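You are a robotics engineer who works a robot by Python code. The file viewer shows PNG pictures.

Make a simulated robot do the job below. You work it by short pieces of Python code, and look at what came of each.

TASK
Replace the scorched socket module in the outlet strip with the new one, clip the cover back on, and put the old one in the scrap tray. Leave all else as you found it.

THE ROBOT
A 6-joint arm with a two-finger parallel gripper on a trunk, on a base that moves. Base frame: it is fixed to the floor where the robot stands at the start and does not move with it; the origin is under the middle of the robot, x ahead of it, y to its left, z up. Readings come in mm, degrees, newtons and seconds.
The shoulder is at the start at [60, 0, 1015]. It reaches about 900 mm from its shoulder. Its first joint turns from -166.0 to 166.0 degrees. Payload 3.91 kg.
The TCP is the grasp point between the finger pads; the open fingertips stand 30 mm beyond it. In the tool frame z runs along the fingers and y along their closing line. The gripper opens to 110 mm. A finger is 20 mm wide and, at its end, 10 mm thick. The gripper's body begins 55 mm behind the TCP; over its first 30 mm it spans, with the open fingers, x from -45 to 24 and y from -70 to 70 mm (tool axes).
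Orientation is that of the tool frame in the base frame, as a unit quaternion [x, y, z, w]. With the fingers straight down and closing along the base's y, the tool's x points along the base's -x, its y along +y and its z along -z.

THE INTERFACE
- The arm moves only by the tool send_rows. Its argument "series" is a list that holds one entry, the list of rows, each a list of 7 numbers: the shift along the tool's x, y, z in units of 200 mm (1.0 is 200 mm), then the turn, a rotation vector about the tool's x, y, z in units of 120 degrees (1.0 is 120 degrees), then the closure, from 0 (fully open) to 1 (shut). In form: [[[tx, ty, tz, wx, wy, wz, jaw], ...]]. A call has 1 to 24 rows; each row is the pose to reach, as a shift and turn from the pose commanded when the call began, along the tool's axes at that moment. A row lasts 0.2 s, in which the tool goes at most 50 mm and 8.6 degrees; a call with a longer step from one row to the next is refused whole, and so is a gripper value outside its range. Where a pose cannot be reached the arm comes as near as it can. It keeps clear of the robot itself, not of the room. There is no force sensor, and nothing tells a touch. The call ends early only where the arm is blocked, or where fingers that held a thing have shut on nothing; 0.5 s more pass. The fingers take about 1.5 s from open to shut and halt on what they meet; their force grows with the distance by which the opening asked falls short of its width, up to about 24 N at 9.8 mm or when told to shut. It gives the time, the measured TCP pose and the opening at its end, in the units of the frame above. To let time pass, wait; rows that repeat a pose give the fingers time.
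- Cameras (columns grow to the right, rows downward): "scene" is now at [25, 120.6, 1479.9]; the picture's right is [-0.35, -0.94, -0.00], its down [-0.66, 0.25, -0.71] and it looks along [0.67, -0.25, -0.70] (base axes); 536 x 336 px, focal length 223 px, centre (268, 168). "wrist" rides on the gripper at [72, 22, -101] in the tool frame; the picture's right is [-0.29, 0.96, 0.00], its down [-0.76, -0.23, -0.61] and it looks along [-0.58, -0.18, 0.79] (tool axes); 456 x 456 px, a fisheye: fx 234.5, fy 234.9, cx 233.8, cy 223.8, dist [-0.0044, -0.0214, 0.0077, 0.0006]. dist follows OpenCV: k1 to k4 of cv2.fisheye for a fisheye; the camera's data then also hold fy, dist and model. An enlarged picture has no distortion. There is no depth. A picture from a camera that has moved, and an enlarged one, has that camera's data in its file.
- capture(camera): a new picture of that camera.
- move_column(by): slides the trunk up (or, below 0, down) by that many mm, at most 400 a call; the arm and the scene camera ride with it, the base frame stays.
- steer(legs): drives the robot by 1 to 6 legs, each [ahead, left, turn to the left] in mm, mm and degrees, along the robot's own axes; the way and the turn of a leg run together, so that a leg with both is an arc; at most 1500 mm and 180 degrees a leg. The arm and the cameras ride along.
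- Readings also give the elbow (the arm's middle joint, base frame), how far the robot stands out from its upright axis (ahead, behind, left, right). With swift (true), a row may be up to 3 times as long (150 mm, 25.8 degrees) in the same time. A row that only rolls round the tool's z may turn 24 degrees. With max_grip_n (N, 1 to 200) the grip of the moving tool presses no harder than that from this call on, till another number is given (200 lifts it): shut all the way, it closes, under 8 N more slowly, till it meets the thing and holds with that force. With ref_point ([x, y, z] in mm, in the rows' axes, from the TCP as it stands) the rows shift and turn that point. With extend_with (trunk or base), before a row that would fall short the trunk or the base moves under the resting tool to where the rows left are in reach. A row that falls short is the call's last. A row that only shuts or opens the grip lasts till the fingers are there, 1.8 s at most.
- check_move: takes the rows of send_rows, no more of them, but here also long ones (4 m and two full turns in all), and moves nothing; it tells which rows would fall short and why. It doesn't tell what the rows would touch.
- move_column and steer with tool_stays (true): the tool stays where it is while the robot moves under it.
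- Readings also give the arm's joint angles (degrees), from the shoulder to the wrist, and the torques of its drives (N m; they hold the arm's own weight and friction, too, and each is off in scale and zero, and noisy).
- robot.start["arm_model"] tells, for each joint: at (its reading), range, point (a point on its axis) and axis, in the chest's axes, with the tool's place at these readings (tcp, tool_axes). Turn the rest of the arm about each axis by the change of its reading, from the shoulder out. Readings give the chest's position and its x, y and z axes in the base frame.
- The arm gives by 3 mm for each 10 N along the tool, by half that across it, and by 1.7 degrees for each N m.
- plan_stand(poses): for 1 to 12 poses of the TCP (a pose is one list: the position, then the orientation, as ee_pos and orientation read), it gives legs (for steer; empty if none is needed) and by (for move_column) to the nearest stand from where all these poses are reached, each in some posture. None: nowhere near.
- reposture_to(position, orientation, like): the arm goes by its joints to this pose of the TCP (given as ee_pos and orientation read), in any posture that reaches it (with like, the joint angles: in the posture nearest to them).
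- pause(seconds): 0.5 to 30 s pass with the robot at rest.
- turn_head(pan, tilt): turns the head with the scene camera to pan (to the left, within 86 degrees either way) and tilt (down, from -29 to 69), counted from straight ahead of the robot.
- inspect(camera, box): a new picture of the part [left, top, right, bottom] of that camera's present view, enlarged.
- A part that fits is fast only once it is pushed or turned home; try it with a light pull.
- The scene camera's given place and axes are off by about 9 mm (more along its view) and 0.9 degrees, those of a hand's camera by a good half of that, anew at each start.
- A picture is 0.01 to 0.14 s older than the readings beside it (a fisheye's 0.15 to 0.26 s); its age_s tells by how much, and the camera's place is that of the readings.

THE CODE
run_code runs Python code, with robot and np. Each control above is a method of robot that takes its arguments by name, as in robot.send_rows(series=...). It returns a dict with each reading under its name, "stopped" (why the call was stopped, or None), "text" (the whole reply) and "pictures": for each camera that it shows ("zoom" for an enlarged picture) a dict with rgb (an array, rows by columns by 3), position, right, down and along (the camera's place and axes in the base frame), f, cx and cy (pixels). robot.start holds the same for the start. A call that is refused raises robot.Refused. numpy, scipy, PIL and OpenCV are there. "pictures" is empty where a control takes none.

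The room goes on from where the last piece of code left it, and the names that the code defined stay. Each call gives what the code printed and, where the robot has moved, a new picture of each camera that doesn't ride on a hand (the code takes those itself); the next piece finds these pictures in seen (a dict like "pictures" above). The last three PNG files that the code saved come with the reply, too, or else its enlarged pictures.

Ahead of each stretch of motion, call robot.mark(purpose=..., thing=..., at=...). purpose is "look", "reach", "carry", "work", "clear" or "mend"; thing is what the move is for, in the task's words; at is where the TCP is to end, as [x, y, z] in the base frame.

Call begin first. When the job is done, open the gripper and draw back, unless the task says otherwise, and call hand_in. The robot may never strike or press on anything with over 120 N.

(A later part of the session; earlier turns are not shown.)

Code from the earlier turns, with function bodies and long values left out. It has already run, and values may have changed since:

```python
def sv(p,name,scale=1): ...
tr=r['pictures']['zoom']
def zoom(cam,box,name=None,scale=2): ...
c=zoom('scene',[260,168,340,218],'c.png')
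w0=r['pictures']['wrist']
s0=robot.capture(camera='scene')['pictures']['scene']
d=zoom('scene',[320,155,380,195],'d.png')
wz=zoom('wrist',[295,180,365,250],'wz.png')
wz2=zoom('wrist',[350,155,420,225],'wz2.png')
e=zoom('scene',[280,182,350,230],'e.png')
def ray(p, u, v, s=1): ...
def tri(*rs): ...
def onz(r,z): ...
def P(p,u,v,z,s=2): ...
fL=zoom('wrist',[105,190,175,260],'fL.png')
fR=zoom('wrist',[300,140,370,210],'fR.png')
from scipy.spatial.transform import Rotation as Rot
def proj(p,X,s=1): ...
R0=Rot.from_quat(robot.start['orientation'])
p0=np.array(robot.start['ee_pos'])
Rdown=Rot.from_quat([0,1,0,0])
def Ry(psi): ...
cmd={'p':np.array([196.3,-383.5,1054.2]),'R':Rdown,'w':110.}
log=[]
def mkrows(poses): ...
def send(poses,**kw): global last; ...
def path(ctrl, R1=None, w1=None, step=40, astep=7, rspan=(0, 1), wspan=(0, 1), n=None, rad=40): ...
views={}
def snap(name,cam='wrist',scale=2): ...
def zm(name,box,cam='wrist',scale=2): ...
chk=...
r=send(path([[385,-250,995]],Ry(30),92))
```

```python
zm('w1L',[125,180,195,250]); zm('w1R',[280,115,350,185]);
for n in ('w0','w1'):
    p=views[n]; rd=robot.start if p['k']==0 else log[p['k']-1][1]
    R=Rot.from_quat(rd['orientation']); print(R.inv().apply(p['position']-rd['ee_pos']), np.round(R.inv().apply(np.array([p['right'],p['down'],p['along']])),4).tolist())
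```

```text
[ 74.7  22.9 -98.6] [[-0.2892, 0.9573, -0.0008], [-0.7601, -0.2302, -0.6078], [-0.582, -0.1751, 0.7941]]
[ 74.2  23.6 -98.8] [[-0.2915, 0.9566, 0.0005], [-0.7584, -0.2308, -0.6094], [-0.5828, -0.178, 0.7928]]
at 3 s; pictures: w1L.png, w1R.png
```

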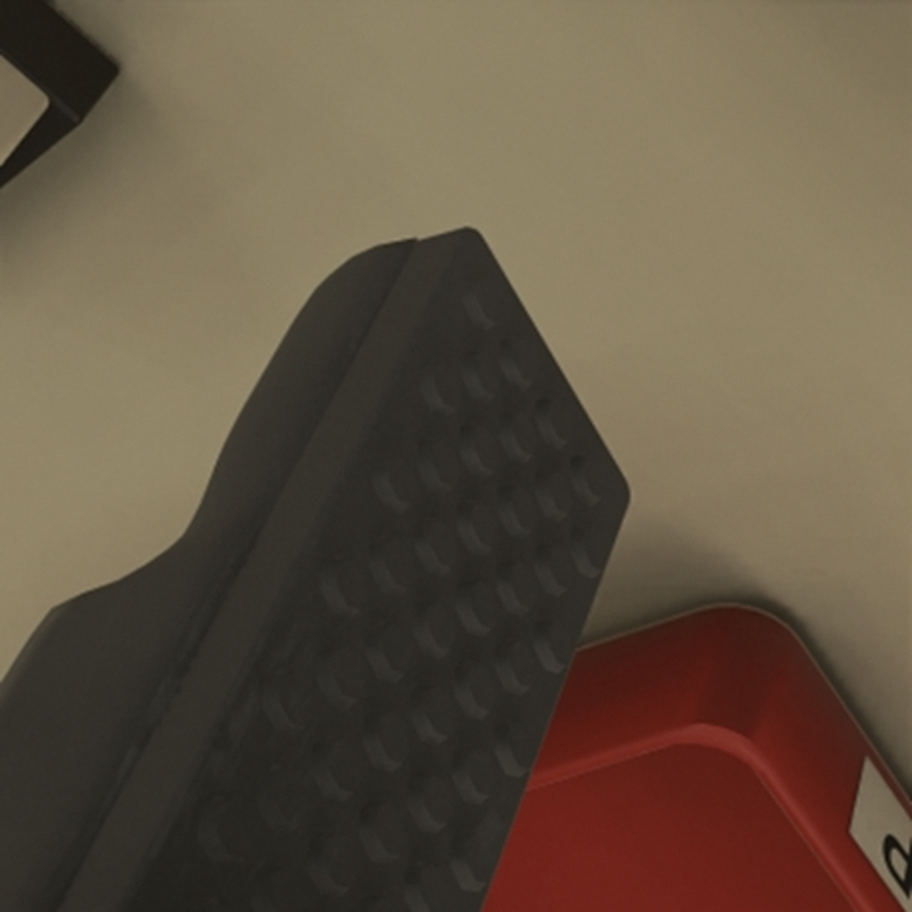

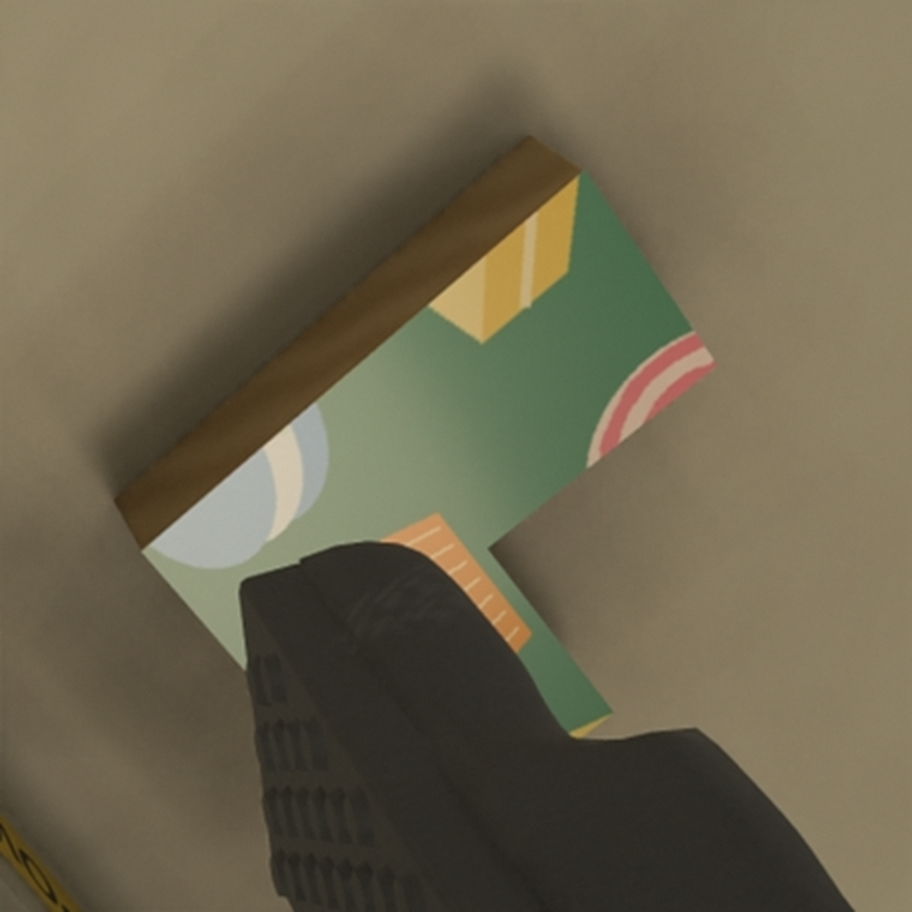

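```python
from scipy.optimize import least_squares
for nm,p in dict(c=c,d=d,e=e,s0=s0).items(): p['k']=0; p['scene']=True; views[nm]=p
obs=[]
def add(v,**kw):
    for k,uv in kw.items(): obs.append((v,k,np.array(uv,float)))
add('wz',screwR=(181,394),bbn=(347,237),btn=(419,353),cbn=(441,392),ctn=(462,434),ctf=(262,707),btf=(194,669),rj1=(513,679),rj2=(585,699),rj3=(627,651),rj4=(620,629),rj5=(588,620),rj6=(553,630))
add('e',screwR=(832,303),bbn=(772,405),btn=(801,323),cbn=(784,299),ctn=(790,275),ctf=(804,104),btf=(819,125),rj1=(683,125),rj2=(629,115),rj3=(624,146),rj6=(679,157),pz1=(397,597),pz1b=(388,635),pz2=(275,577),pz3=(168,450),pz4=(417,399),pz5=(288,473),oE=(317,40),oR=(342,96),oL=(269,80),aR=(157,56),aL=(87,40))
add('c',screwR=(1019,480),ctn=(979,453),ctf=(993,288),oE=(527,227),oR=(551,281),oL=(481,266),aE=(354,189),aR=(374,242),aL=(307,227))
add('d',nE=(551,301),nR=(472,307),nL=(483,255),nb1=(559,464),nb2=(370,410),nt1=(577,374),nt2=(418,331),nt3=(443,212),nt4=(597,253))
add('wz2',pz1=(404,349),pz1b=(355,316),pz2=(520,379),pz3=(531,532),pz5=(422,501))
add('w1R',pz1=(583,171),pz1b=(529,135),pz2=(715,363),pz3=(612,713),pz4=(142,550),pz5=(489,548))
add('w1a',screwR=(198,225),bbn=(428,117),btn=(420,179),cbn=(422,243),ctn=(420,266),ctf=(117,557),btf=(76,516),rj1=(384,635),rj2=(450,701),rj3=(506,655),rj4=(507,620),rj5=(478,590),rj6=(440,586))
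add('w1b',oE=(384.5,558),oR=(444.5,452),oL=(522,533.5),aE=(573.5,744.5),aR=(636,652.5),aL=(703.5,722.5))
add('w1c',nE=(396.5,507.5),nR=(551.5,564),nL=(469.5,633.5),nb1=(518,254),nb2=(782,492),nt1=(440,371),nt2=(679,575),nt3=(491,728),nt4=(251,543))
fing=[('fL',(592,157),1,-55),('fL',(748,404),-1,-55),('fR',(186,269),1,55),('fR',(211,568),-1,55),('w1L',(477,224),1,-46),('w1L',(632,493),-1,-46),('w1R',(238,580),1,46),('w1R',(275,888),-1,46)]
def camR(p):
    M=np.array([p['right'],p['down'],p['along']]).T; U,_,Vt=np.linalg.svd(M); return U@Vt
def corr(p,dl):
    M=camR(p); q=dict(p); q['position']=p['position']+M@dl[:3]; M2=M@Rot.from_rotvec(np.radians(dl[3:6])).as_matrix()
    q['right'],q['down'],q['along']=M2.T; return q
def mount():
    ts=[];Rs=[];ks=set()
    for p in views.values():
        if p.get('scene') or p['k'] in ks: continue
        ks.add(p['k']); rd=robot.start if p['k']==0 else log[p['k']-1][1]
        R=Rot.from_quat(rd['orientation']); ts.append(R.inv().apply(p['position']-rd['ee_pos'])); Rs.append(R.inv().as_matrix()@camR(p))
    return np.mean(ts,0),Rot.from_matrix(np.array(Rs)).mean().as_matrix()
def intool(p):
    q=dict(p); q['position']=MT[0]; q['right'],q['down'],q['along']=MT[1].T; return q
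def BA(usef=True,verbose=True):
    global MT,DW,DS,PT,DK
    MT=mount()
    names=sorted({k for _,k,_ in obs if len({(views[v]['k'],views[v].get('scene')) for v,kk,_ in obs if kk==k})>1})
    X0=[tri(*[ray(views[v],*uv,2) for v,kk,uv in obs if kk==k])[0] for k in names]
    ks=sorted({views[v]['k'] for v,_,_ in obs if not views[v].get('scene')})
    def res(x,det=False):
        dw,ds,fx,fz=x[:6],x[6:12],x[12],x[13]; dk=x[14:14+6*len(ks)].reshape(-1,6); X=x[14+6*len(ks):].reshape(-1,3)
        out=[dw/[3,3,4,.4,.4,.4],ds/[6,6,9,.7,.7,.7],[(fx-10)/1,(fz-30)/0.5],(dk/[.25,.25,.25,.04,.04,.04]).ravel()]
        cv={v:(corr(views[v],ds) if views[v].get('scene') else corr(views[v],dw+dk[ks.index(views[v]['k'])])) for v in {o[0] for o in obs}}
        D=[]
        for v,k,uv in obs:
            if k in names: e_=proj(cv[v],X[names.index(k)],2)-uv; out.append(e_/1.5); D.append((v,k,e_))
        for v,uv,sx,y in fing:
            e_=proj(corr(intool(views[v]),dw),[sx*fx,y,fz],2)-uv; D.append((v,'fing',e_))
            if usef: out.append(e_/4)
        return D if det else np.concatenate(out)
    x0=np.r_[np.zeros(12),10,30,np.zeros(6*len(ks)),np.ravel(X0)]
    s=least_squares(res,x0,loss='soft_l1'); x=s.x
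    sd=np.sqrt(np.diag(np.linalg.inv(s.jac.T@s.jac)))
    DW,DS=x[:6],x[6:12]; DK=dict(zip(ks,x[14:14+6*len(ks)].reshape(-1,6))); PT=dict(zip(names,x[14+6*len(ks):].reshape(-1,3)))
    print('DW',np.round(DW,2).tolist(),'sd',np.round(sd[:6],2).tolist(),'DS',np.round(DS,2).tolist(),'f',x[12:14],'cost',s.cost)
    print({k:np.round(v,2).tolist() for k,v in DK.items()})
    print('big',[(v,k,e_) for v,k,e_ in res(x,True) if np.linalg.norm(e_)>3.5])
    if verbose: print({k:np.round(v,1).tolist() for k,v in PT.items()}); print('sd pt',sd[-3:])
BA(False); BA(True)
```

```text
DW [0.54, 0.7, -0.13, -0.63, 0.08, 0.54] sd [2.82, 2.6, 3.44, 0.26, 0.24, 0.33] DS [8.2, 4.27, -1.9, -0.18, 0.02, -0.49] f [10. 30.] cost 12.988675634100677
{0: [0.01, 0.02, -0.03, -0.0, 0.0, -0.0], 1: [-0.01, -0.02, 0.03, -0.0, -0.0, 0.01]}
big [('wz', 'cbn', array([-0.4,  3.8])), ('fL', 'fing', array([30.2, 68.9])), ('fL', 'fing', array([30.9, 64.8])), ('fR', 'fing', array([-33.3,  75.7])), ('fR', 'fing', array([-32.2,  61.3])), ('w1L', 'fing', array([28.9, 72.6])), ('w1L', 'fing', array([32.3, 68. ])), ('w1R', 'fing', array([-29.7,  78.1])), ('w1R', 'fing', array([-27.4,  58.2]))]
{'aE': [508.5, -142.2, 859.1], 'aL': [499.9, -124.5, 859.3], 'aR': [489.2, -139.7, 858.9], 'bbn': [368.5, -262.7, 805.5], 'btf': [422.7, -301.8, 839.9], 'btn': [368.8, -262.9, 839.6], 'cbn': [375.4, -261.1, 842.6], 'ctf': [422.1, -294.2, 852.2], 'ctn': [375.9, -261.1, 851.9], 'nE': [484.9, -415.4, 834.5], 'nL': [502.9, -408.3, 835.4], 'nR': [489.4, -396.2, 834.8], 'nb1': [460.1, -409.7, 804.6], 'nb2': [489.6, -376.1, 805.4], 'nt1': [462.3, -406.1, 835.8], 'nt2': [486.9, -379.2, 835.5], 'nt3': [518.6, -407.4, 835.6], 'nt4': [494.5, -435.1, 835.0], 'oE': [480.4, -181.5, 858.5], 'oL': [472.1, -163.8, 858.5], 'oR': [460.8, -179.2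, 858.6], 'pz1': [342.5, -140.0, 823.4], 'pz1b': [342.4, -140.0, 806.3], 'pz2': [357.6, -115.2, 823.0], 'pz3': [398.8, -105.6, 823.2], 'pz4': [392.3, -170.6, 822.1], 'pz5': [382.8, -130.5, 823.3], 'rj1': [422.5, -256.9, 858.3], 'rj2': [430.5, -246.0, 858.1], 'rj3': [421.9, -239.7, 858.1], 'rj4': [416.7, -240.8, 858.3], 'rj5': [413.3, -245.6, 858.3], 'rj6': [413.9, -250.8, 858.2], 'screwR': [388.9, -292.3, 809.1]}
sd pt [3.3 2.9 4.3]
DW [-0.45, 4.12, 4.88, -0.65, 0.49, 0.11] sd [0.44, 0.57, 0.49, 0.18, 0.15, 0.1] DS [7.98, 3.92, -3.11, -0.17, -0.41, -0.88] f [ 9.8 30. ] cost 18.435142311640448
{0: [0.06, 0.03, -0.09, -0.0, 0.02, -0.0], 1: [-0.06, -0.04, 0.07, 0.0, -0.01, 0.0]}
big [('wz', 'cbn', array([-0.4,  3.8])), ('fL', 'fing', array([-0. ,  3.8])), ('w1L', 'fing', array([4.4, 2.2])), ('w1R', 'fing', array([-2.1, -6.2]))]
{'aE': [514.7, -138.6, 855.4], 'aL': [505.8, -120.9, 855.6], 'aR': [495.1, -136.3, 855.2], 'bbn': [374.8, -261.5, 801.3], 'btf': [429.8, -300.3, 835.9], 'btn': [375.2, -261.7, 835.5], 'cbn': [381.8, -259.8, 838.6], 'ctf': [429.2, -292.7, 848.3], 'ctn': [382.3, -259.8, 847.9], 'nE': [493.5, -414.0, 830.8], 'nL': [511.5, -406.6, 831.6], 'nR': [497.8, -394.6, 831.0], 'nb1': [468.5, -408.5, 800.5], 'nb2': [497.9, -374.4, 801.3], 'nt1': [470.6, -404.9, 831.9], 'nt2': [495.2, -377.6, 831.6], 'nt3': [527.4, -405.6, 831.9], 'nt4': [503.2, -433.6, 831.4], 'oE': [486.7, -178.5, 854.7], 'oL': [478.2, -160.7, 854.8], 'oR': [467.0, -176.4, 854.8], 'pz1': [347.3, -138.1, 819.4], 'pz1b': [347.2, -138.0, 802.1], 'pz2': [362.3, -112.9, 818.9], 'pz3': [403.7, -102.8, 819.2], 'pz4': [397.9, -168.4, 818.0], 'pz5': [387.8, -128.0, 819.3], 'rj1': [429.2, -255.1, 854.4], 'rj2': [437.1, -244.0, 854.3], 'rj3': [428.4, -237.8, 854.3], 'rj4': [423.2, -239.0, 854.5], 'rj5': [419.9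, -243.8, 854.4], 'rj6': [420.5, -249.0, 854.3], 'screwR': [395.7, -291.1, 804.9]}
sd pt [0.8 0.6 1.2]
at 3 s; pictures: none, as the robot has not moved
```

```python
r=send(path([[479,-175,955],[479,-175,915]],Ry(54.5),78,rspan=(0,0.85)))
snap('w2');
```

```text
t 4.4 stopped None pos [479.6, -174.6, 915.5] err [0.6 0.4 0.5] roterr [0.1, 0.05, -0.24] w 79.2
  q [22.7, 35.7, 0.0, 87.1, 0.1, 57.4, -77.1] tau [-0.02, -16.22, -0.36, -4.98, 0.25, -0.1, 0.08] chest [0.5, 0.3, 1015.8]
at 4 s; pictures: scene, w2.png
```

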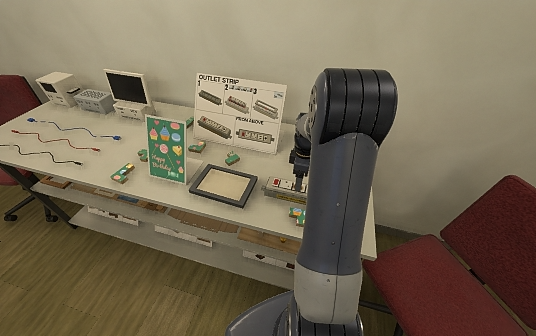

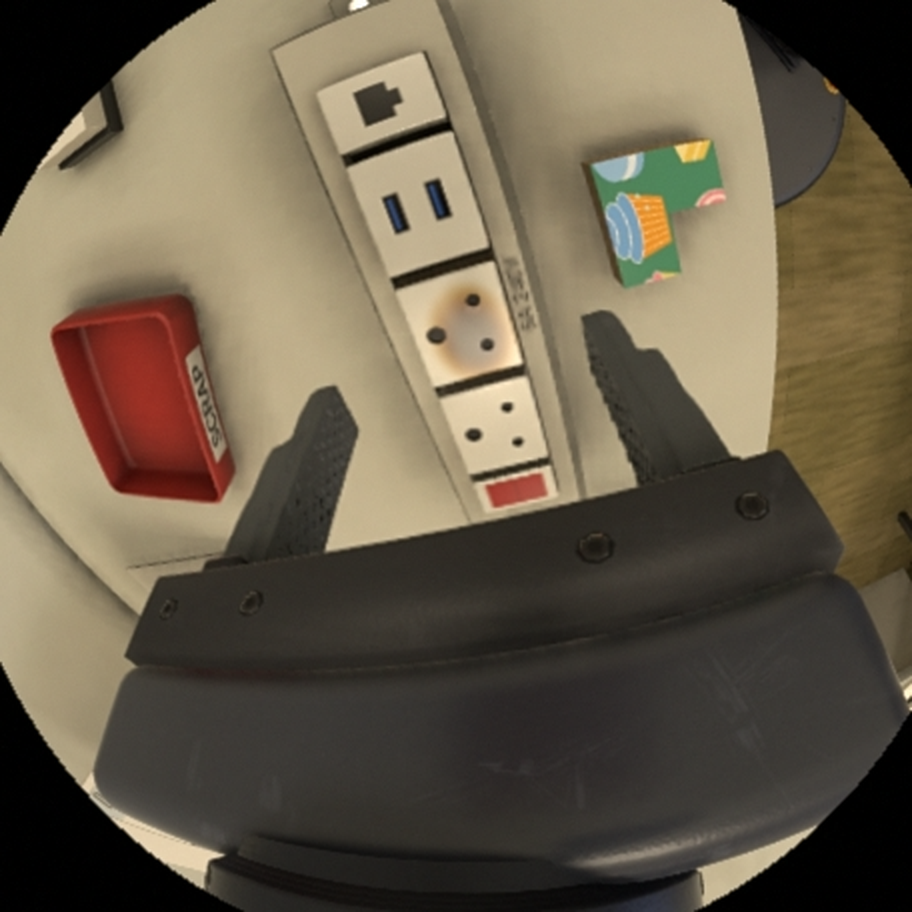

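```python
zm('w2a',[130,0,240,110]); zm('w2b',[185,115,285,215]); zm('w2c',[205,180,295,270]);
```

```text
at 4 s; pictures: w2a.png, w2b.png, w2c.png
```

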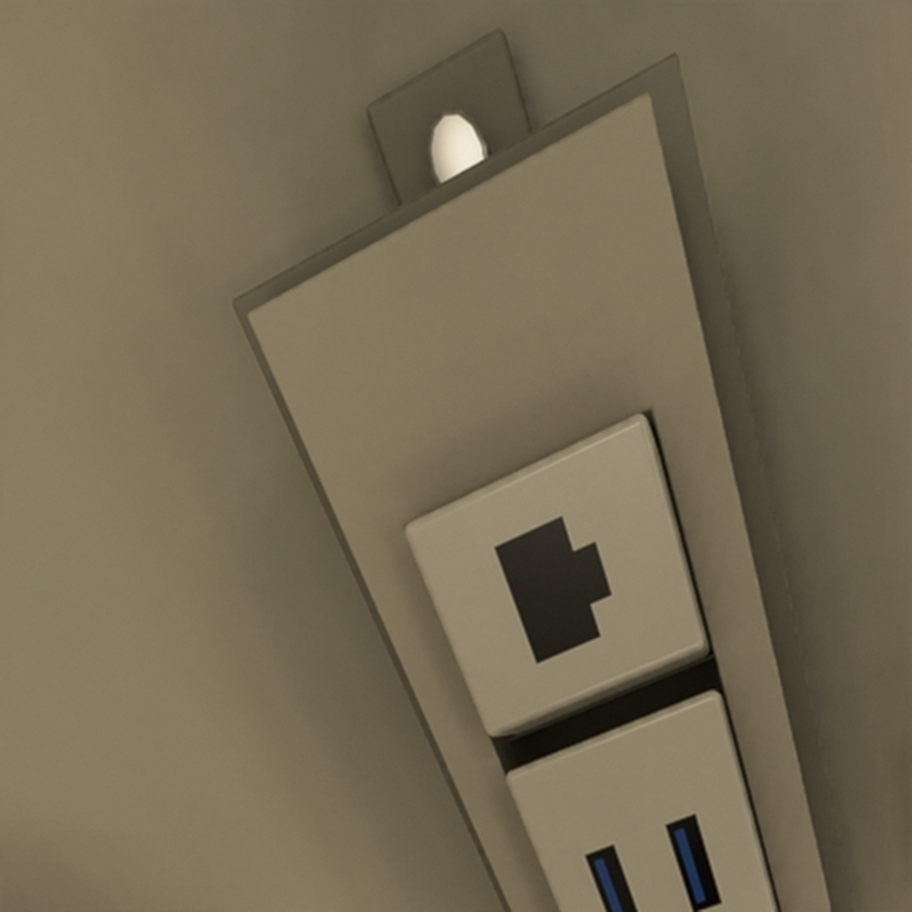

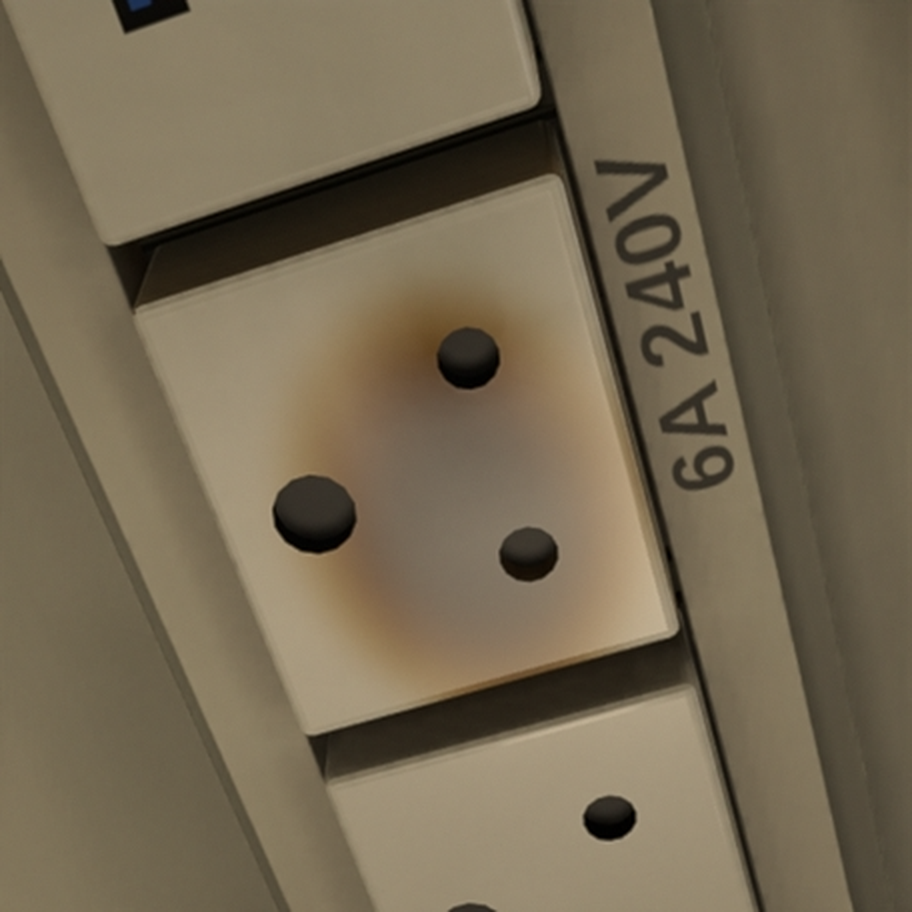

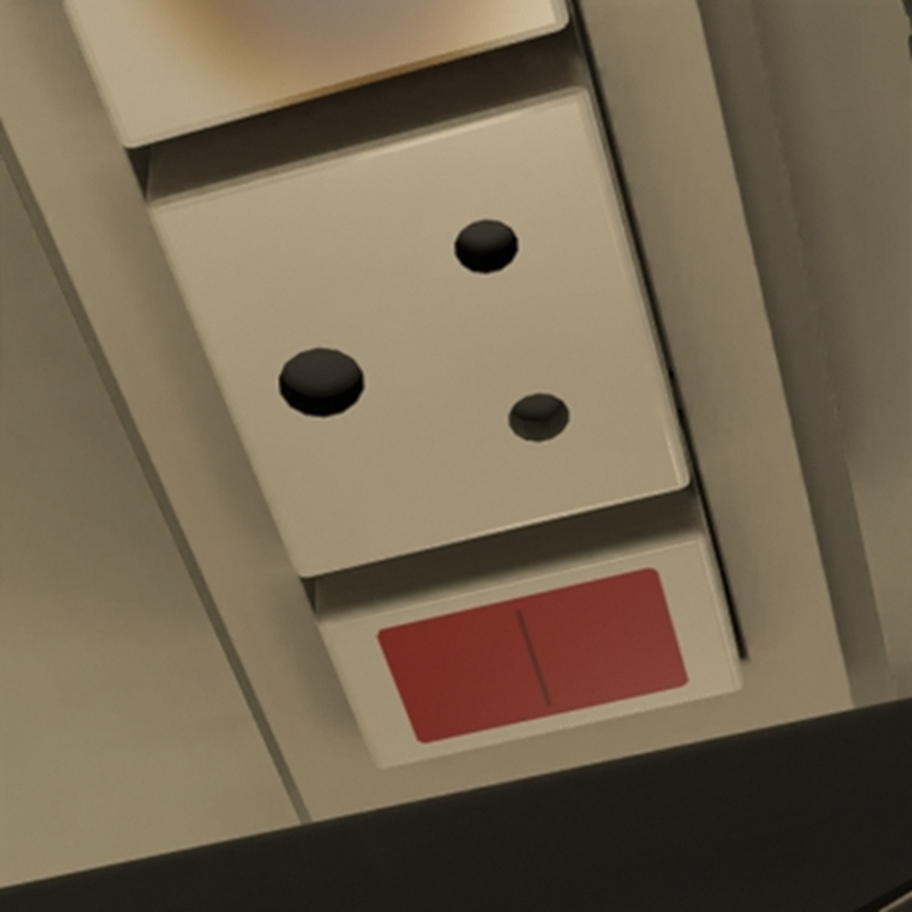

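```python
zm('w2d',[280,62,370,152]); zm('w2e',[20,135,140,255]); zm('w2f',[150,110,320,280]);
```

```text
at 4 s; pictures: w2d.png, w2e.png, w2f.png
```

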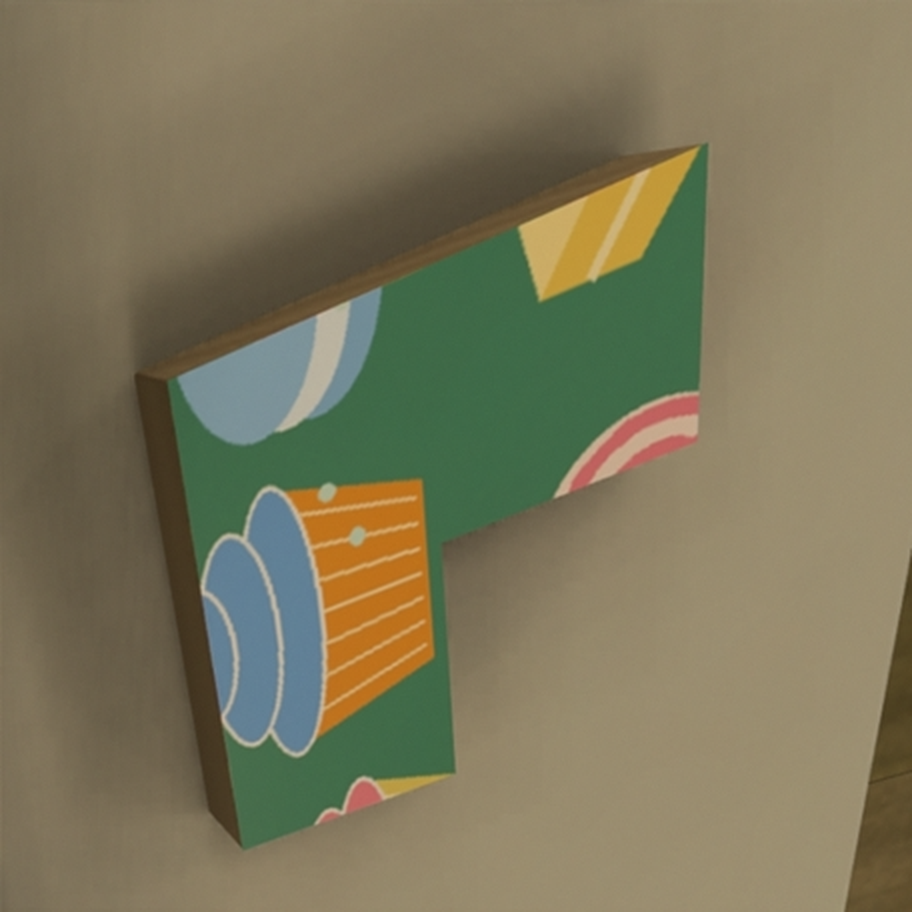

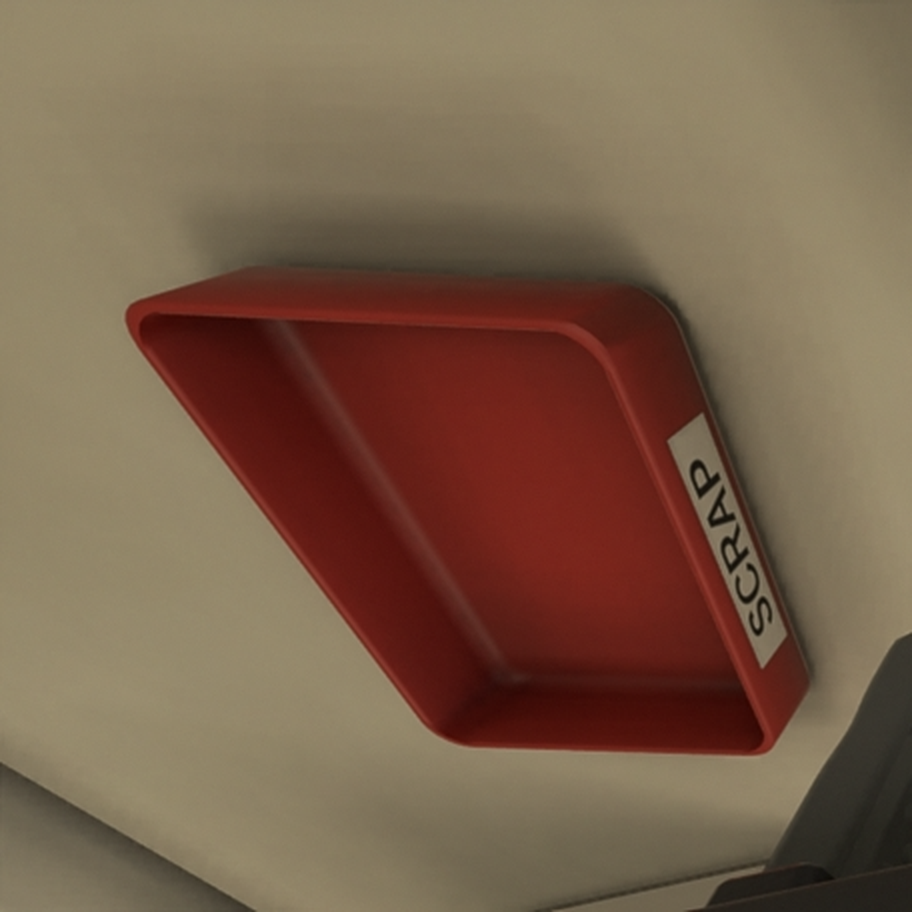

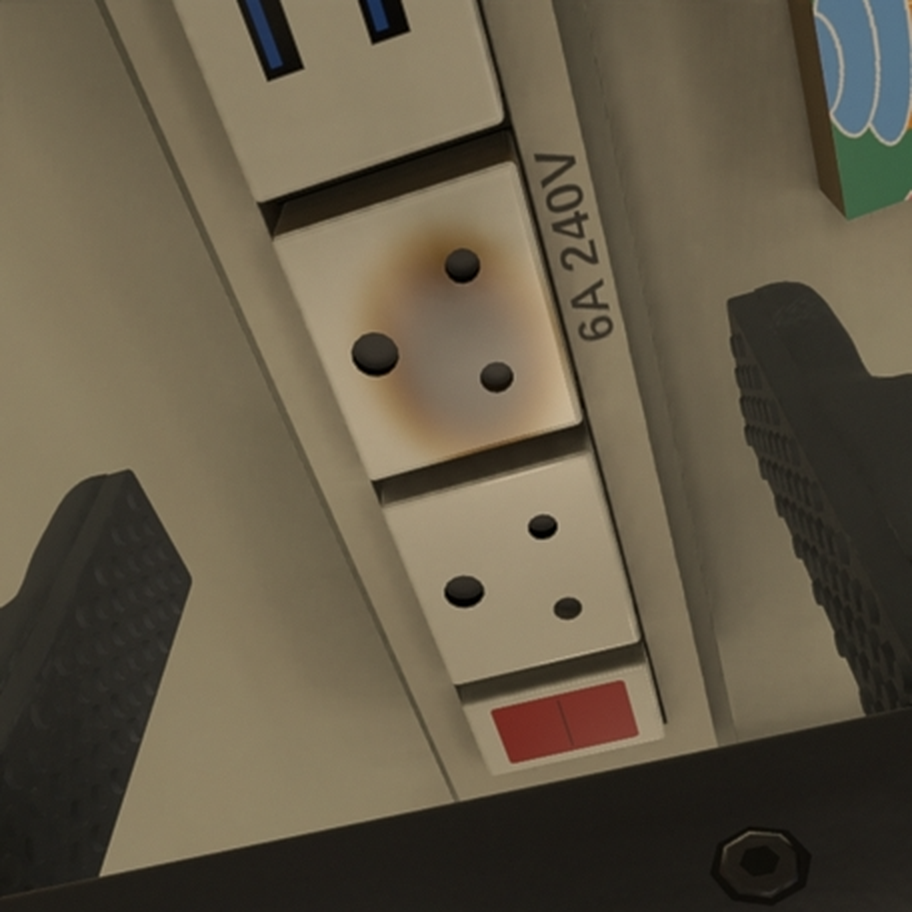

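```python
add('w2a',btn=(677,53),btf=(232,301),ctn=(650,92),ctf=(247,315),rj1=(494.5,547),rj2=(536.5,663.5),rj3=(601,636),rj4=(612,594.5),rj5=(596.5,541),rj6=(562,516))
add('w2b',oE=(314.5,514),oR=(468.5,358),oL=(528.5,554),aR=(609.5,818))
add('w2c',aE=(321.5,382),aR=(486.5,246),aL=(539,417),s1=(376,631),s2=(657,567),s3=(690,685),s4=(420,745))
add('c',s1=(254,156),s2=(231,228),s3=(174,215),s4=(198,145))
add('w2d',pz1=(709,142),pz1b=(628,154),pz2=(698,441),pz3=(455,773),pz4=(167,380),pz5=(441,543),pz6=(244,850))
add('e',pz6=(186,354))
BA(False,False);BA(True)
def cam(v):
    p=views[v]; return corr(p,DS) if p.get('scene') else corr(p,DW+DK.get(p['k'],0))
def Z(v,uv,z): return onz(ray(cam(v),*uv,2),z)
def ang(a,b): return np.degrees(np.arctan2(b[1]-a[1],b[0]-a[0]))
zc=(PT['ctn'][2]+PT['ctf'][2])/2; zt=PT['oE'][2]
n1,n2=Z('w2a',(650,92),zc),Z('w2c',(852,705),zc); f1,f2=Z('w2a',(247,315),zc),Z('w2c',(313,822),zc)
print(zc,zt,ang(n1,n2),ang(f1,f2),ang(PT['oE'],PT['aE']),ang(n1,f1)+90)
om=[Z('w2b',q,zt-0.5) for q in [(133,311),(560,172),(681,635),(310,738)]]; print(om,np.mean(om,0))
PSI=(ang(n1,n2)+ang(f1,f2))/2; C0=np.mean(om,0)*[1,1,0]
U=Ry(PSI).apply([1,0,0]); V=-Ry(PSI).apply([0,1,0])
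def uvz(X): X=np.asarray(X); return np.array([(X-C0)@U,(X-C0)@V,X[2]])
def W(u,v,z): return C0+u*U+v*V+[0,0,z]
print('cover',[uvz(q) for q in (n1,n2,f1,f2)]); print('old',[uvz(q) for q in om])
print({k:np.round(uvz(v),1).tolist() for k,v in PT.items()})
print('cover L',uvz(Z('c',(138,107),zc)),uvz(Z('c',(83,253),zc)),'window',uvz(Z('w2c',(749,659),zc)),uvz(Z('w2a',(652,408),zc)),uvz(Z('w1a',(287,639),zc)),uvz(Z('w1a',(494,456),zc)))
tr['k']=0; tr['scene']=True; views['tr']=tr
for A,B in [((135,60),(445,742)),((273,118),(124,312)),((215,188),(595,335)),((72,120),(768,753))]:
    X,e_=tri(ray(cam('tr'),*A,1),ray(cam('w2e'),*B,2)); print('tray',uvz(X),e_)
```

```text
DW [-1.9, 4.14, 4.78, -0.41, -0.01, 0.25] sd [2.05, 3.85, 5.05, 0.16, 0.25, 0.26] DS [0.19, 3.48, -5.77, -0.22, 0.1, -0.81] f [10. 30.] cost 31.28297141487755
{0: [0.01, 0.04, -0.14, -0.01, 0.01, -0.0], 1: [-0.09, -0.11, 2.51, 0.01, -0.03, 0.04], 2: [0.07, 0.08, -0.13, -0.01, 0.02, -0.03]}
big [('wz', 'cbn', array([-0.4,  3.6])), ('fL', 'fing', array([41.2, -2.3])), ('fL', 'fing', array([44.9,  7.9])), ('fR', 'fing', array([47. , -9.8])), ('fR', 'fing', array([41.7, -5.3])), ('w1L', 'fing', array([45.9, -5. ])), ('w1L', 'fing', array([52.1,  6.2])), ('w1R', 'fing', array([46. , -8.1])), ('w1R', 'fing', array([42.8, -9.2]))]
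DW [0.96, 3.95, 4.74, -0.42, -0.05, -0.0] sd [0.29, 0.44, 0.48, 0.11, 0.09, 0.09] DS [-0.02, 6.82, -4.3, -0.11, 0.05, -1.02] f [ 9.7 30. ] cost 35.36421970596716
{0: [0.0, 0.08, -0.12, -0.01, 0.01, -0.0], 1: [-0.15, -0.34, 2.56, 0.02, -0.04, 0.04], 2: [0.11, 0.23, -0.13, -0.01, 0.02, -0.02]}
big [('fL', 'fing', array([0.2, 3.8])), ('w1L', 'fing', array([4. , 2.3])), ('w1R', 'fing', array([-1.3, -6.9]))]
{'aE': [517.5, -139.1, 849.2], 'aL': [508.7, -121.2, 849.3], 'aR': [497.8, -136.7, 849.0], 'bbn': [375.5, -263.0, 796.0], 'btf': [431.2, -302.3, 830.7], 'btn': [375.8, -262.9, 830.9], 'cbn': [382.7, -261.0, 833.6], 'ctf': [430.7, -294.4, 843.2], 'ctn': [383.2, -260.9, 843.0], 'nE': [496.3, -418.7, 824.7], 'nL': [514.4, -411.1, 825.8], 'nR': [500.3, -398.7, 825.3], 'nb1': [470.4, -413.0, 794.5], 'nb2': [500.2, -378.3, 795.4], 'nt1': [472.8, -409.2, 826.1], 'nt2': [497.5, -381.2, 826.1], 'nt3': [530.4, -410.1, 826.1], 'nt4': [506.6, -439.2, 824.7], 'oE': [489.1, -179.4, 848.9], 'oL': [480.4, -161.4, 848.8], 'oR': [469.2, -177.1, 849.0], 'pz1': [348.4, -138.1, 813.3], 'pz1b': [348.3, -138.1, 795.8], 'pz2': [363.6, -112.7, 812.7], 'pz3': [405.4, -102.8, 812.8], 'pz4': [399.2, -169.1, 812.1], 'pz5': [389.4, -128.2, 812.8], 'pz6': [430.4, -118.4, 813.3], 'rj1': [430.8, -256.3, 849.2], 'rj2': [438.8, -245.1, 848.9], 'rj3': [429.9, -238.8, 849.1], 'rj4': [424.8, -239.9, 849.1], 'rj5': [421.2, -244.8, 849.2], 'rj6': [421.9, -250.1, 849.1], 's1': [537.5, -116.9, 849.9], 's2': [515.1, -100.9, 849.9], 's3': [524.5, -87.7, 849.8], 's4': [547.1, -103.5, 849.7], 'screwR': [396.5, -292.9, 799.7]}
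sd pt [0.6 0.4 0.9]
843.0879468512308 848.9028833022668 54.637202417141644 54.66535052078712 54.75840334802664 54.710260066455675
[array([ 483.5, -202.2,  848.4]), array([ 452.7, -180.5,  848.4]), array([ 478.2, -144.5,  848.4]), array([ 508.8, -166.1,  848.4])] [ 480.8 -173.3  848.4]
cover [array([127.8, -29.1, 843.1]), array([-109.7,  -29. ,  843.1]), array([127.8,  29.3, 843.1]), array([-109.7,   29.2,  843.1])]
old [array([ 22. ,  18.9, 848.4]), array([ 22.1, -18.8, 848.4]), array([-22. , -18.8, 848.4]), array([-22.1,  18.7, 848.4])]
{'aE': [-49.1, 10.1, 849.2], 'aL': [-58.7, -7.4, 849.3], 'aR': [-39.7, -7.3, 849.0], 'bbn': [134.0, -34.1, 796.0], 'btf': [133.8, 34.1, 830.7], 'btn': [133.8, -33.9, 830.9], 'cbn': [128.3, -29.4, 833.6], 'ctf': [127.7, 29.2, 843.2], 'ctn': [127.9, -29.0, 843.0], 'nE': [191.2, 154.5, 824.7], 'nL': [174.5, 164.9, 825.8], 'nR': [172.5, 146.3, 825.3], 'nb1': [201.5, 130.2, 794.5], 'nb2': [155.9, 134.4, 795.4], 'nt1': [197.0, 129.9, 826.1], 'nt2': [159.9, 133.9, 826.1], 'nt3': [164.4, 177.3, 826.1], 'nt4': [201.9, 174.8, 824.7], 'oE': [0.2, 10.2, 848.9], 'oL': [-9.5, -7.2, 848.8], 'oR': [9.8, -7.3, 849.0], 'pz1': [47.9, -128.4, 813.3], 'pz1b': [47.9, -128.5, 795.8], 'pz2': [18.4, -130.7, 812.7], 'pz3': [-13.9, -102.3, 812.8], 'pz4': [43.8, -69.0, 812.1], 'pz5': [16.1, -100.7, 812.8], 'pz6': [-15.7, -72.9, 813.3], 'rj1': [96.6, 7.2, 849.2], 'rj2': [82.9, 7.2, 848.9], 'rj3': [82.9, -3.7, 849.1], 'rj4': [86.8, -7.2, 849.1], 'rj5': [92.8, -7.3, 849.2], 'rj6': [96.7, -3.6, 849.1], 's1': [-78.8, 13.6, 849.9], 's2': [-78.9, -14.0, 849.9], 's3': [-95.1, -13.9, 849.8], 's4': [-95.3, 13.7, 849.7], 'screwR': [146.4, 0.4, 799.7]}
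cover L [-117.1   29.3  843.1] [-117.2  -28.7  843.1] window [-100.   -20.   843.1] [103.8 -19.9 843.1] [103.6  20.2 843.1] [103.6 -19.8 843.1]
tray [-33.3 263.8 829.6] [0.8, 0.8]
tray [ 84.5 259.6 800.1] [0.9, 0.9]
tray [ 48.8 133.1 829.9] [0.5, 0.5]
tray [-68.6 182.8 824.8] [0.4, 0.4]
at 4 s; pictures: none, as the robot has not moved
```

```python
def corr(p,dl):
    M=camR(p); q=dict(p); q['position']=p['position']+M@dl[:3]; M2=M@Rot.from_rotvec(np.radians(dl[3:6])).as_matrix()
    q['right'],q['down'],q['along']=M2.T
    if len(dl)>6: q['f']=p['f']*(1+dl[6]/100)
    return q
levels=[['oE','oL','oR','aE','aL','aR','rj1','rj2','rj3','rj4','rj5','rj6'],['pz1','pz2','pz3','pz4','pz5','pz6'],['pz1b','bbn','nb1','nb2'],['nE','nL','nR'],['ctn','ctf'],['btn','btf']]
def BA(usef=True,verbose=True,sf=0.01,sp=0.4,sa=0.08,skip=()):
    global MT,DW,DS,PT,DK
    MT=mount(); ob=[o for o in obs if (('S' if views[o[0]].get('scene') else views[o[0]]['k']) not in skip)]
    names=sorted({k for _,k,_ in ob if len({(views[v]['k'],views[v].get('scene')) for v,kk,_ in ob if kk==k})>1})
    X0=[tri(*[ray(views[v],*uv,2) for v,kk,uv in ob if kk==k])[0] for k in names]
    ks=sorted({views[v]['k'] for v,_,_ in ob if not views[v].get('scene')})
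    def res(x,det=False):
        dw,ds,fx,fz=x[:7],x[7:14],x[14],x[15]; dk=x[16:16+6*len(ks)].reshape(-1,6); X=x[16+6*len(ks):].reshape(-1,3)
        out=[dw/[3,3,4,.4,.4,.4,sf],ds/[6,6,9,.7,.7,.7,sf],[(fx-10)/1,(fz-30)/0.5],(dk/[sp,sp,sp,sa,sa,sa]).ravel()]
        cv={v:(corr(views[v],ds) if views[v].get('scene') else corr(views[v],dw+np.r_[dk[ks.index(views[v]['k'])],0])) for v in {o[0] for o in ob}}
        D=[]
        for v,k,uv in ob:
            if k in names: e_=proj(cv[v],X[names.index(k)],2)-uv; out.append(e_/1.2); D.append((v,k,e_))
        for L in levels:
            zz=np.array([X[names.index(k)][2] for k in L if k in names])
            if len(zz)>1: out.append((zz-zz.mean())/0.2)
        for v,uv,sx,y in fing:
            e_=proj(corr(intool(views[v]),dw),[sx*fx,y,fz],2)-uv
            if usef: out.append(e_/4); D.append((v,'fing',e_))
        return D if det else np.concatenate(out)
    x0=np.r_[np.zeros(14),10,30,np.zeros(6*len(ks)),np.ravel(X0)]
    s=least_squares(res,x0,method='lm'); x=s.x
    sd=np.sqrt(np.diag(np.linalg.inv(s.jac.T@s.jac)))
    DW,DS=x[:7],x[7:14]; DK={k:np.r_[v,0] for k,v in zip(ks,x[16:16+6*len(ks)].reshape(-1,6))}; PT=dict(zip(names,x[16+6*len(ks):].reshape(-1,3)))
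    print('DW',np.round(DW,2).tolist(),'sd',np.round(sd[:7],2).tolist(),'DS',np.round(DS,2).tolist(),'f',x[14:16],'cost',round(s.cost,1))
    print({k:np.round(v,2).tolist() for k,v in DK.items()})
    print('big',[(v,k,e_) for v,k,e_ in res(x,True) if np.linalg.norm(e_)>3.5 and k!='fing'])
    print('  oE',PT['oE'],'btn',PT['btn'],'ctn',PT['ctn'],'cover w',np.linalg.norm(PT['ctn']-PT['ctf']),'sd',sd[-3:]);print()
BA(); BA(sf=1.0); BA(skip=(1,)); BA(skip=(0,)); BA(skip=('S',))
for n in ('w1','w1a','w1c','w1L','w2','w2a','w2f'): print(n,views[n]['position'],views[n]['age_s'],views[n]['f'])
```

```text
DW [1.07, 3.89, 4.73, -0.44, -0.08, -0.05, 0.0] sd [0.29, 0.4, 0.46, 0.1, 0.1, 0.08, 0.01] DS [-0.43, 7.88, -4.77, -0.03, 0.11, -1.04, -0.0] f [ 9.8 30. ] cost 59.7
{0: [-0.21, 0.19, -0.67, -0.03, 0.03, -0.0, 0.0], 1: [-0.07, -0.34, 1.68, 0.01, -0.06, 0.05, 0.0], 2: [0.27, 0.3, -0.92, -0.0, 0.03, -0.02, 0.0]}
big []
  oE [ 488.5 -179.6  849.8] btn [ 375.4 -263.1  831.6] ctn [ 382.8 -261.   843.7] cover w 58.13063681351737 sd [0.5 0.4 0.9]

DW [0.59, 3.65, 3.42, -0.53, 0.08, -0.02, 0.87] sd [0.33, 0.41, 0.63, 0.1, 0.11, 0.08, 0.29] DS [1.07, 6.82, -6.55, -0.09, 0.04, -1.02, 0.49] f [ 9.8 30. ] cost 55.1
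{0: [-0.04, 0.15, -0.62, -0.03, 0.06, -0.02, 0.0], 1: [-0.19, -0.32, 1.34, 0.03, -0.08, 0.04, 0.0], 2: [0.19, 0.23, -0.69, -0.01, 0.03, -0.02, 0.0]}
big []
  oE [ 488.5 -179.6  850.3] btn [ 375.7 -263.   832.1] ctn [ 383.  -261.   844.3] cover w 57.92388591967127 sd [0.5 0.4 0.9]

DW [1.08, 3.63, 4.66, -0.54, -0.07, -0.08, 0.0] sd [0.35, 0.42, 0.46, 0.11, 0.12, 0.08, 0.01] DS [1.64, 7.36, -3.94, -0.07, -0.04, -0.99, 0.0] f [ 9.8 30. ] cost 30.8
{0: [0.08, -0.02, -0.04, 0.0, -0.02, 0.01, 0.0], 2: [-0.1, -0.02, -0.01, -0.01, 0.02, -0.02, 0.0]}
big []
  oE [ 489.1 -179.7  848.9] btn [ 376.  -263.1  830.6] ctn [ 383.4 -261.1  842.9] cover w 58.08148363944277 sd [0.6 0.5 1. ]

DW [1.31, 4.12, 4.8, -0.34, -0.16, -0.09, 0.0] sd [0.4, 0.46, 0.46, 0.13, 0.14, 0.09, 0.01] DS [-3.83, 8.35, -14.32, -0.02, 0.14, -1.08, -0.0] f [ 9.8 30. ] cost 33.6
{1: [-0.24, -0.42, 0.36, 0.02, -0.05, 0.05, 0.0], 2: [0.12, 0.5, -0.3, -0.03, 0.03, -0.03, 0.0]}
big []
  oE [ 490.1 -178.9  847. ] btn [ 375.3 -263.5  828.9] ctn [ 382.7 -261.5  840.9] cover w 59.2032197525013 sd [0.5 0.5 1.4]

DW [0.99, 3.92, 4.76, -0.42, -0.05, -0.06, 0.0] sd [0.31, 0.42, 0.46, 0.11, 0.11, 0.08, 0.01] DS [0.0, 0.0, 0.0, -0.0, 0.0, -0.0, 0.0] f [ 9.8 30. ] cost 39.2
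{0: [-0.27, 0.15, -0.63, -0.05, 0.01, 0.01, 0.0], 1: [0.03, -0.28, 1.63, 0.02, -0.08, 0.03, 0.0], 2: [0.24, 0.26, -0.9, 0.01, 0.07, -0.03, 0.0]}
big []
  oE [ 488.4 -179.6  849.9] btn [ 375.3 -263.1  831.5] ctn [ 382.7 -261.1  843.7] cover w 58.14730616178177 sd [0.6 0.4 1. ]

w1 [ 309.2 -267.3 1095.5] 0.26 234.5
w1a [ 309.2 -267.3 1095.5] 0.26 934.1
w1c [ 309.2 -267.3 1095.5] 0.26 1084.6
w1L [ 309.2 -267.3 1095.5] 0.26 1335.5
w2 [ 419.3 -220.3 1014.4] 0.249 234.5
w2a [ 419.3 -220.3 1014.4] 0.249 400.0
w2f [ 419.3 -220.3 1014.4] 0.249 547.1
at 4 s; pictures: none, as the robot has not moved
```

```python
BA(sp=0.8)
zc=(PT['ctn'][2]+PT['ctf'][2])/2; zt=PT['oE'][2]
n1,n2=Z('w2a',(650,92),zc),Z('w2c',(852,705),zc); f1,f2=Z('w2a',(247,315),zc),Z('w2c',(313,822),zc)
om=[Z('w2b',q,zt-0.5) for q in [(133,311),(560,172),(681,635),(310,738)]]
PSI=(ang(n1,n2)+ang(f1,f2))/2; C0=np.mean(om,0)*[1,1,0]; U=Ry(PSI).apply([1,0,0]); V=-Ry(PSI).apply([0,1,0])
MC=corr(intool(views['w2']),DW); MCt=MC['position']; MCR=camR(MC)
def toolpose(q):
    R=camR(q)@MCR.T; return q['position']-R@MCt,Rot.from_matrix(R)
print(PSI,C0,zc,zt,MCt)
for v,k in (('w1',0),('w2',1)):
    p,R=toolpose(cam(v)); print(v,uvz(p),p-log[k][0]['p'],np.round(np.degrees((R*log[k][0]['R'].inv()).as_rotvec()),2).tolist())
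p,R=toolpose(cam('w2')); off=p-cmd['p']
print({k:np.round(uvz(v),1).tolist() for k,v in PT.items()})
r=send(path([W(4,0,864)-off],Ry(PSI+0.1),None,step=18))
snap('w3'); zm('w3a',[150,110,320,280]); zm('w3b',[120,10,280,170]);
```

```text
DW [1.09, 3.76, 4.7, -0.49, -0.08, -0.06, 0.0] sd [0.34, 0.42, 0.46, 0.11, 0.12, 0.08, 0.01] DS [0.72, 7.63, -4.53, -0.04, 0.04, -1.03, 0.0] f [ 9.8 30. ] cost 47.3
{0: [-0.01, 0.28, -0.92, -0.02, -0.01, -0.0, 0.0], 1: [-0.33, -0.42, 1.98, 0.01, -0.01, 0.06, 0.0], 2: [0.3, 0.3, -1.01, -0.01, 0.01, -0.04, 0.0]}
big []
  oE [ 488.5 -179.6  849.9] btn [ 375.5 -263.1  831.7] ctn [ 382.9 -261.1  843.9] cover w 58.079889094589376 sd [0.7 0.6 1.3]

54.68494310064601 [ 480.3 -173.6    0. ] 843.9554990287393 849.9423363766562 [ 67.8  22.3 -97.3]
w1 [117.5 -32.9 995. ] [ 0.5 -0.5 -0. ] [0.05, -0.03, -0.11]
w2 [ -0.1  -0.1 916.7] [1.3 1.5 1.7] [0.2, 0.1, -0.19]
{'aE': [-49.2, 10.2, 850.0], 'aL': [-58.7, -7.4, 850.1], 'aR': [-39.7, -7.3, 850.0], 'bbn': [133.8, -33.9, 796.6], 'btf': [133.6, 34.1, 831.7], 'btn': [133.6, -33.8, 831.7], 'cbn': [128.1, -29.3, 834.2], 'ctf': [127.6, 29.1, 844.0], 'ctn': [127.7, -28.9, 843.9], 'nE': [190.8, 153.3, 826.8], 'nL': [174.3, 164.7, 826.8], 'nR': [172.2, 145.7, 826.8], 'nb1': [201.0, 129.2, 796.6], 'nb2': [155.7, 134.1, 796.6], 'nt1': [196.6, 129.4, 827.5], 'nt2': [159.6, 133.5, 827.4], 'nt3': [164.2, 176.7, 827.6], 'nt4': [201.5, 173.8, 826.5], 'oE': [0.1, 10.2, 849.9], 'oL': [-9.5, -7.3, 849.9], 'oR': [9.7, -7.3, 850.0], 'pz1': [47.8, -128.3, 813.9], 'pz1b': [47.8, -128.2, 796.6], 'pz2': [18.3, -130.4, 813.5], 'pz3': [-13.9, -102.1, 813.6], 'pz4': [43.7, -68.8, 813.4], 'pz5': [16.0, -100.5, 813.6], 'pz6': [-15.8, -72.8, 813.7], 'rj1': [96.5, 7.2, 850.0], 'rj2': [82.8, 7.2, 849.9], 'rj3': [82.8, -3.6, 850.0], 'rj4':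 [86.6, -7.2, 850.0], 'rj5': [92.6, -7.2, 850.0], 'rj6': [96.5, -3.6, 850.0], 's1': [-78.8, 13.6, 850.9], 's2': [-78.9, -13.9, 850.8], 's3': [-95.1, -13.9, 850.8], 's4': [-95.3, 13.7, 850.7], 'screwR': [146.1, 0.5, 800.5]}
t 5.9 stopped None pos [476.5, -178.6, 861.3] err [-0.2 -0.2 -1. ] roterr [0.2, 0.11, -0.02] w 79.2
  q [23.2, 41.1, 0.0, 89.4, 0.1, 49.7, -78.0] tau [-0.97, -15.87, 0.06, -4.52, 0.09, 0.07, 0.08] chest [0.6, 0.3, 1015.8]
at 6 s; pictures: scene, w3.png, w3a.png, w3b.png
```

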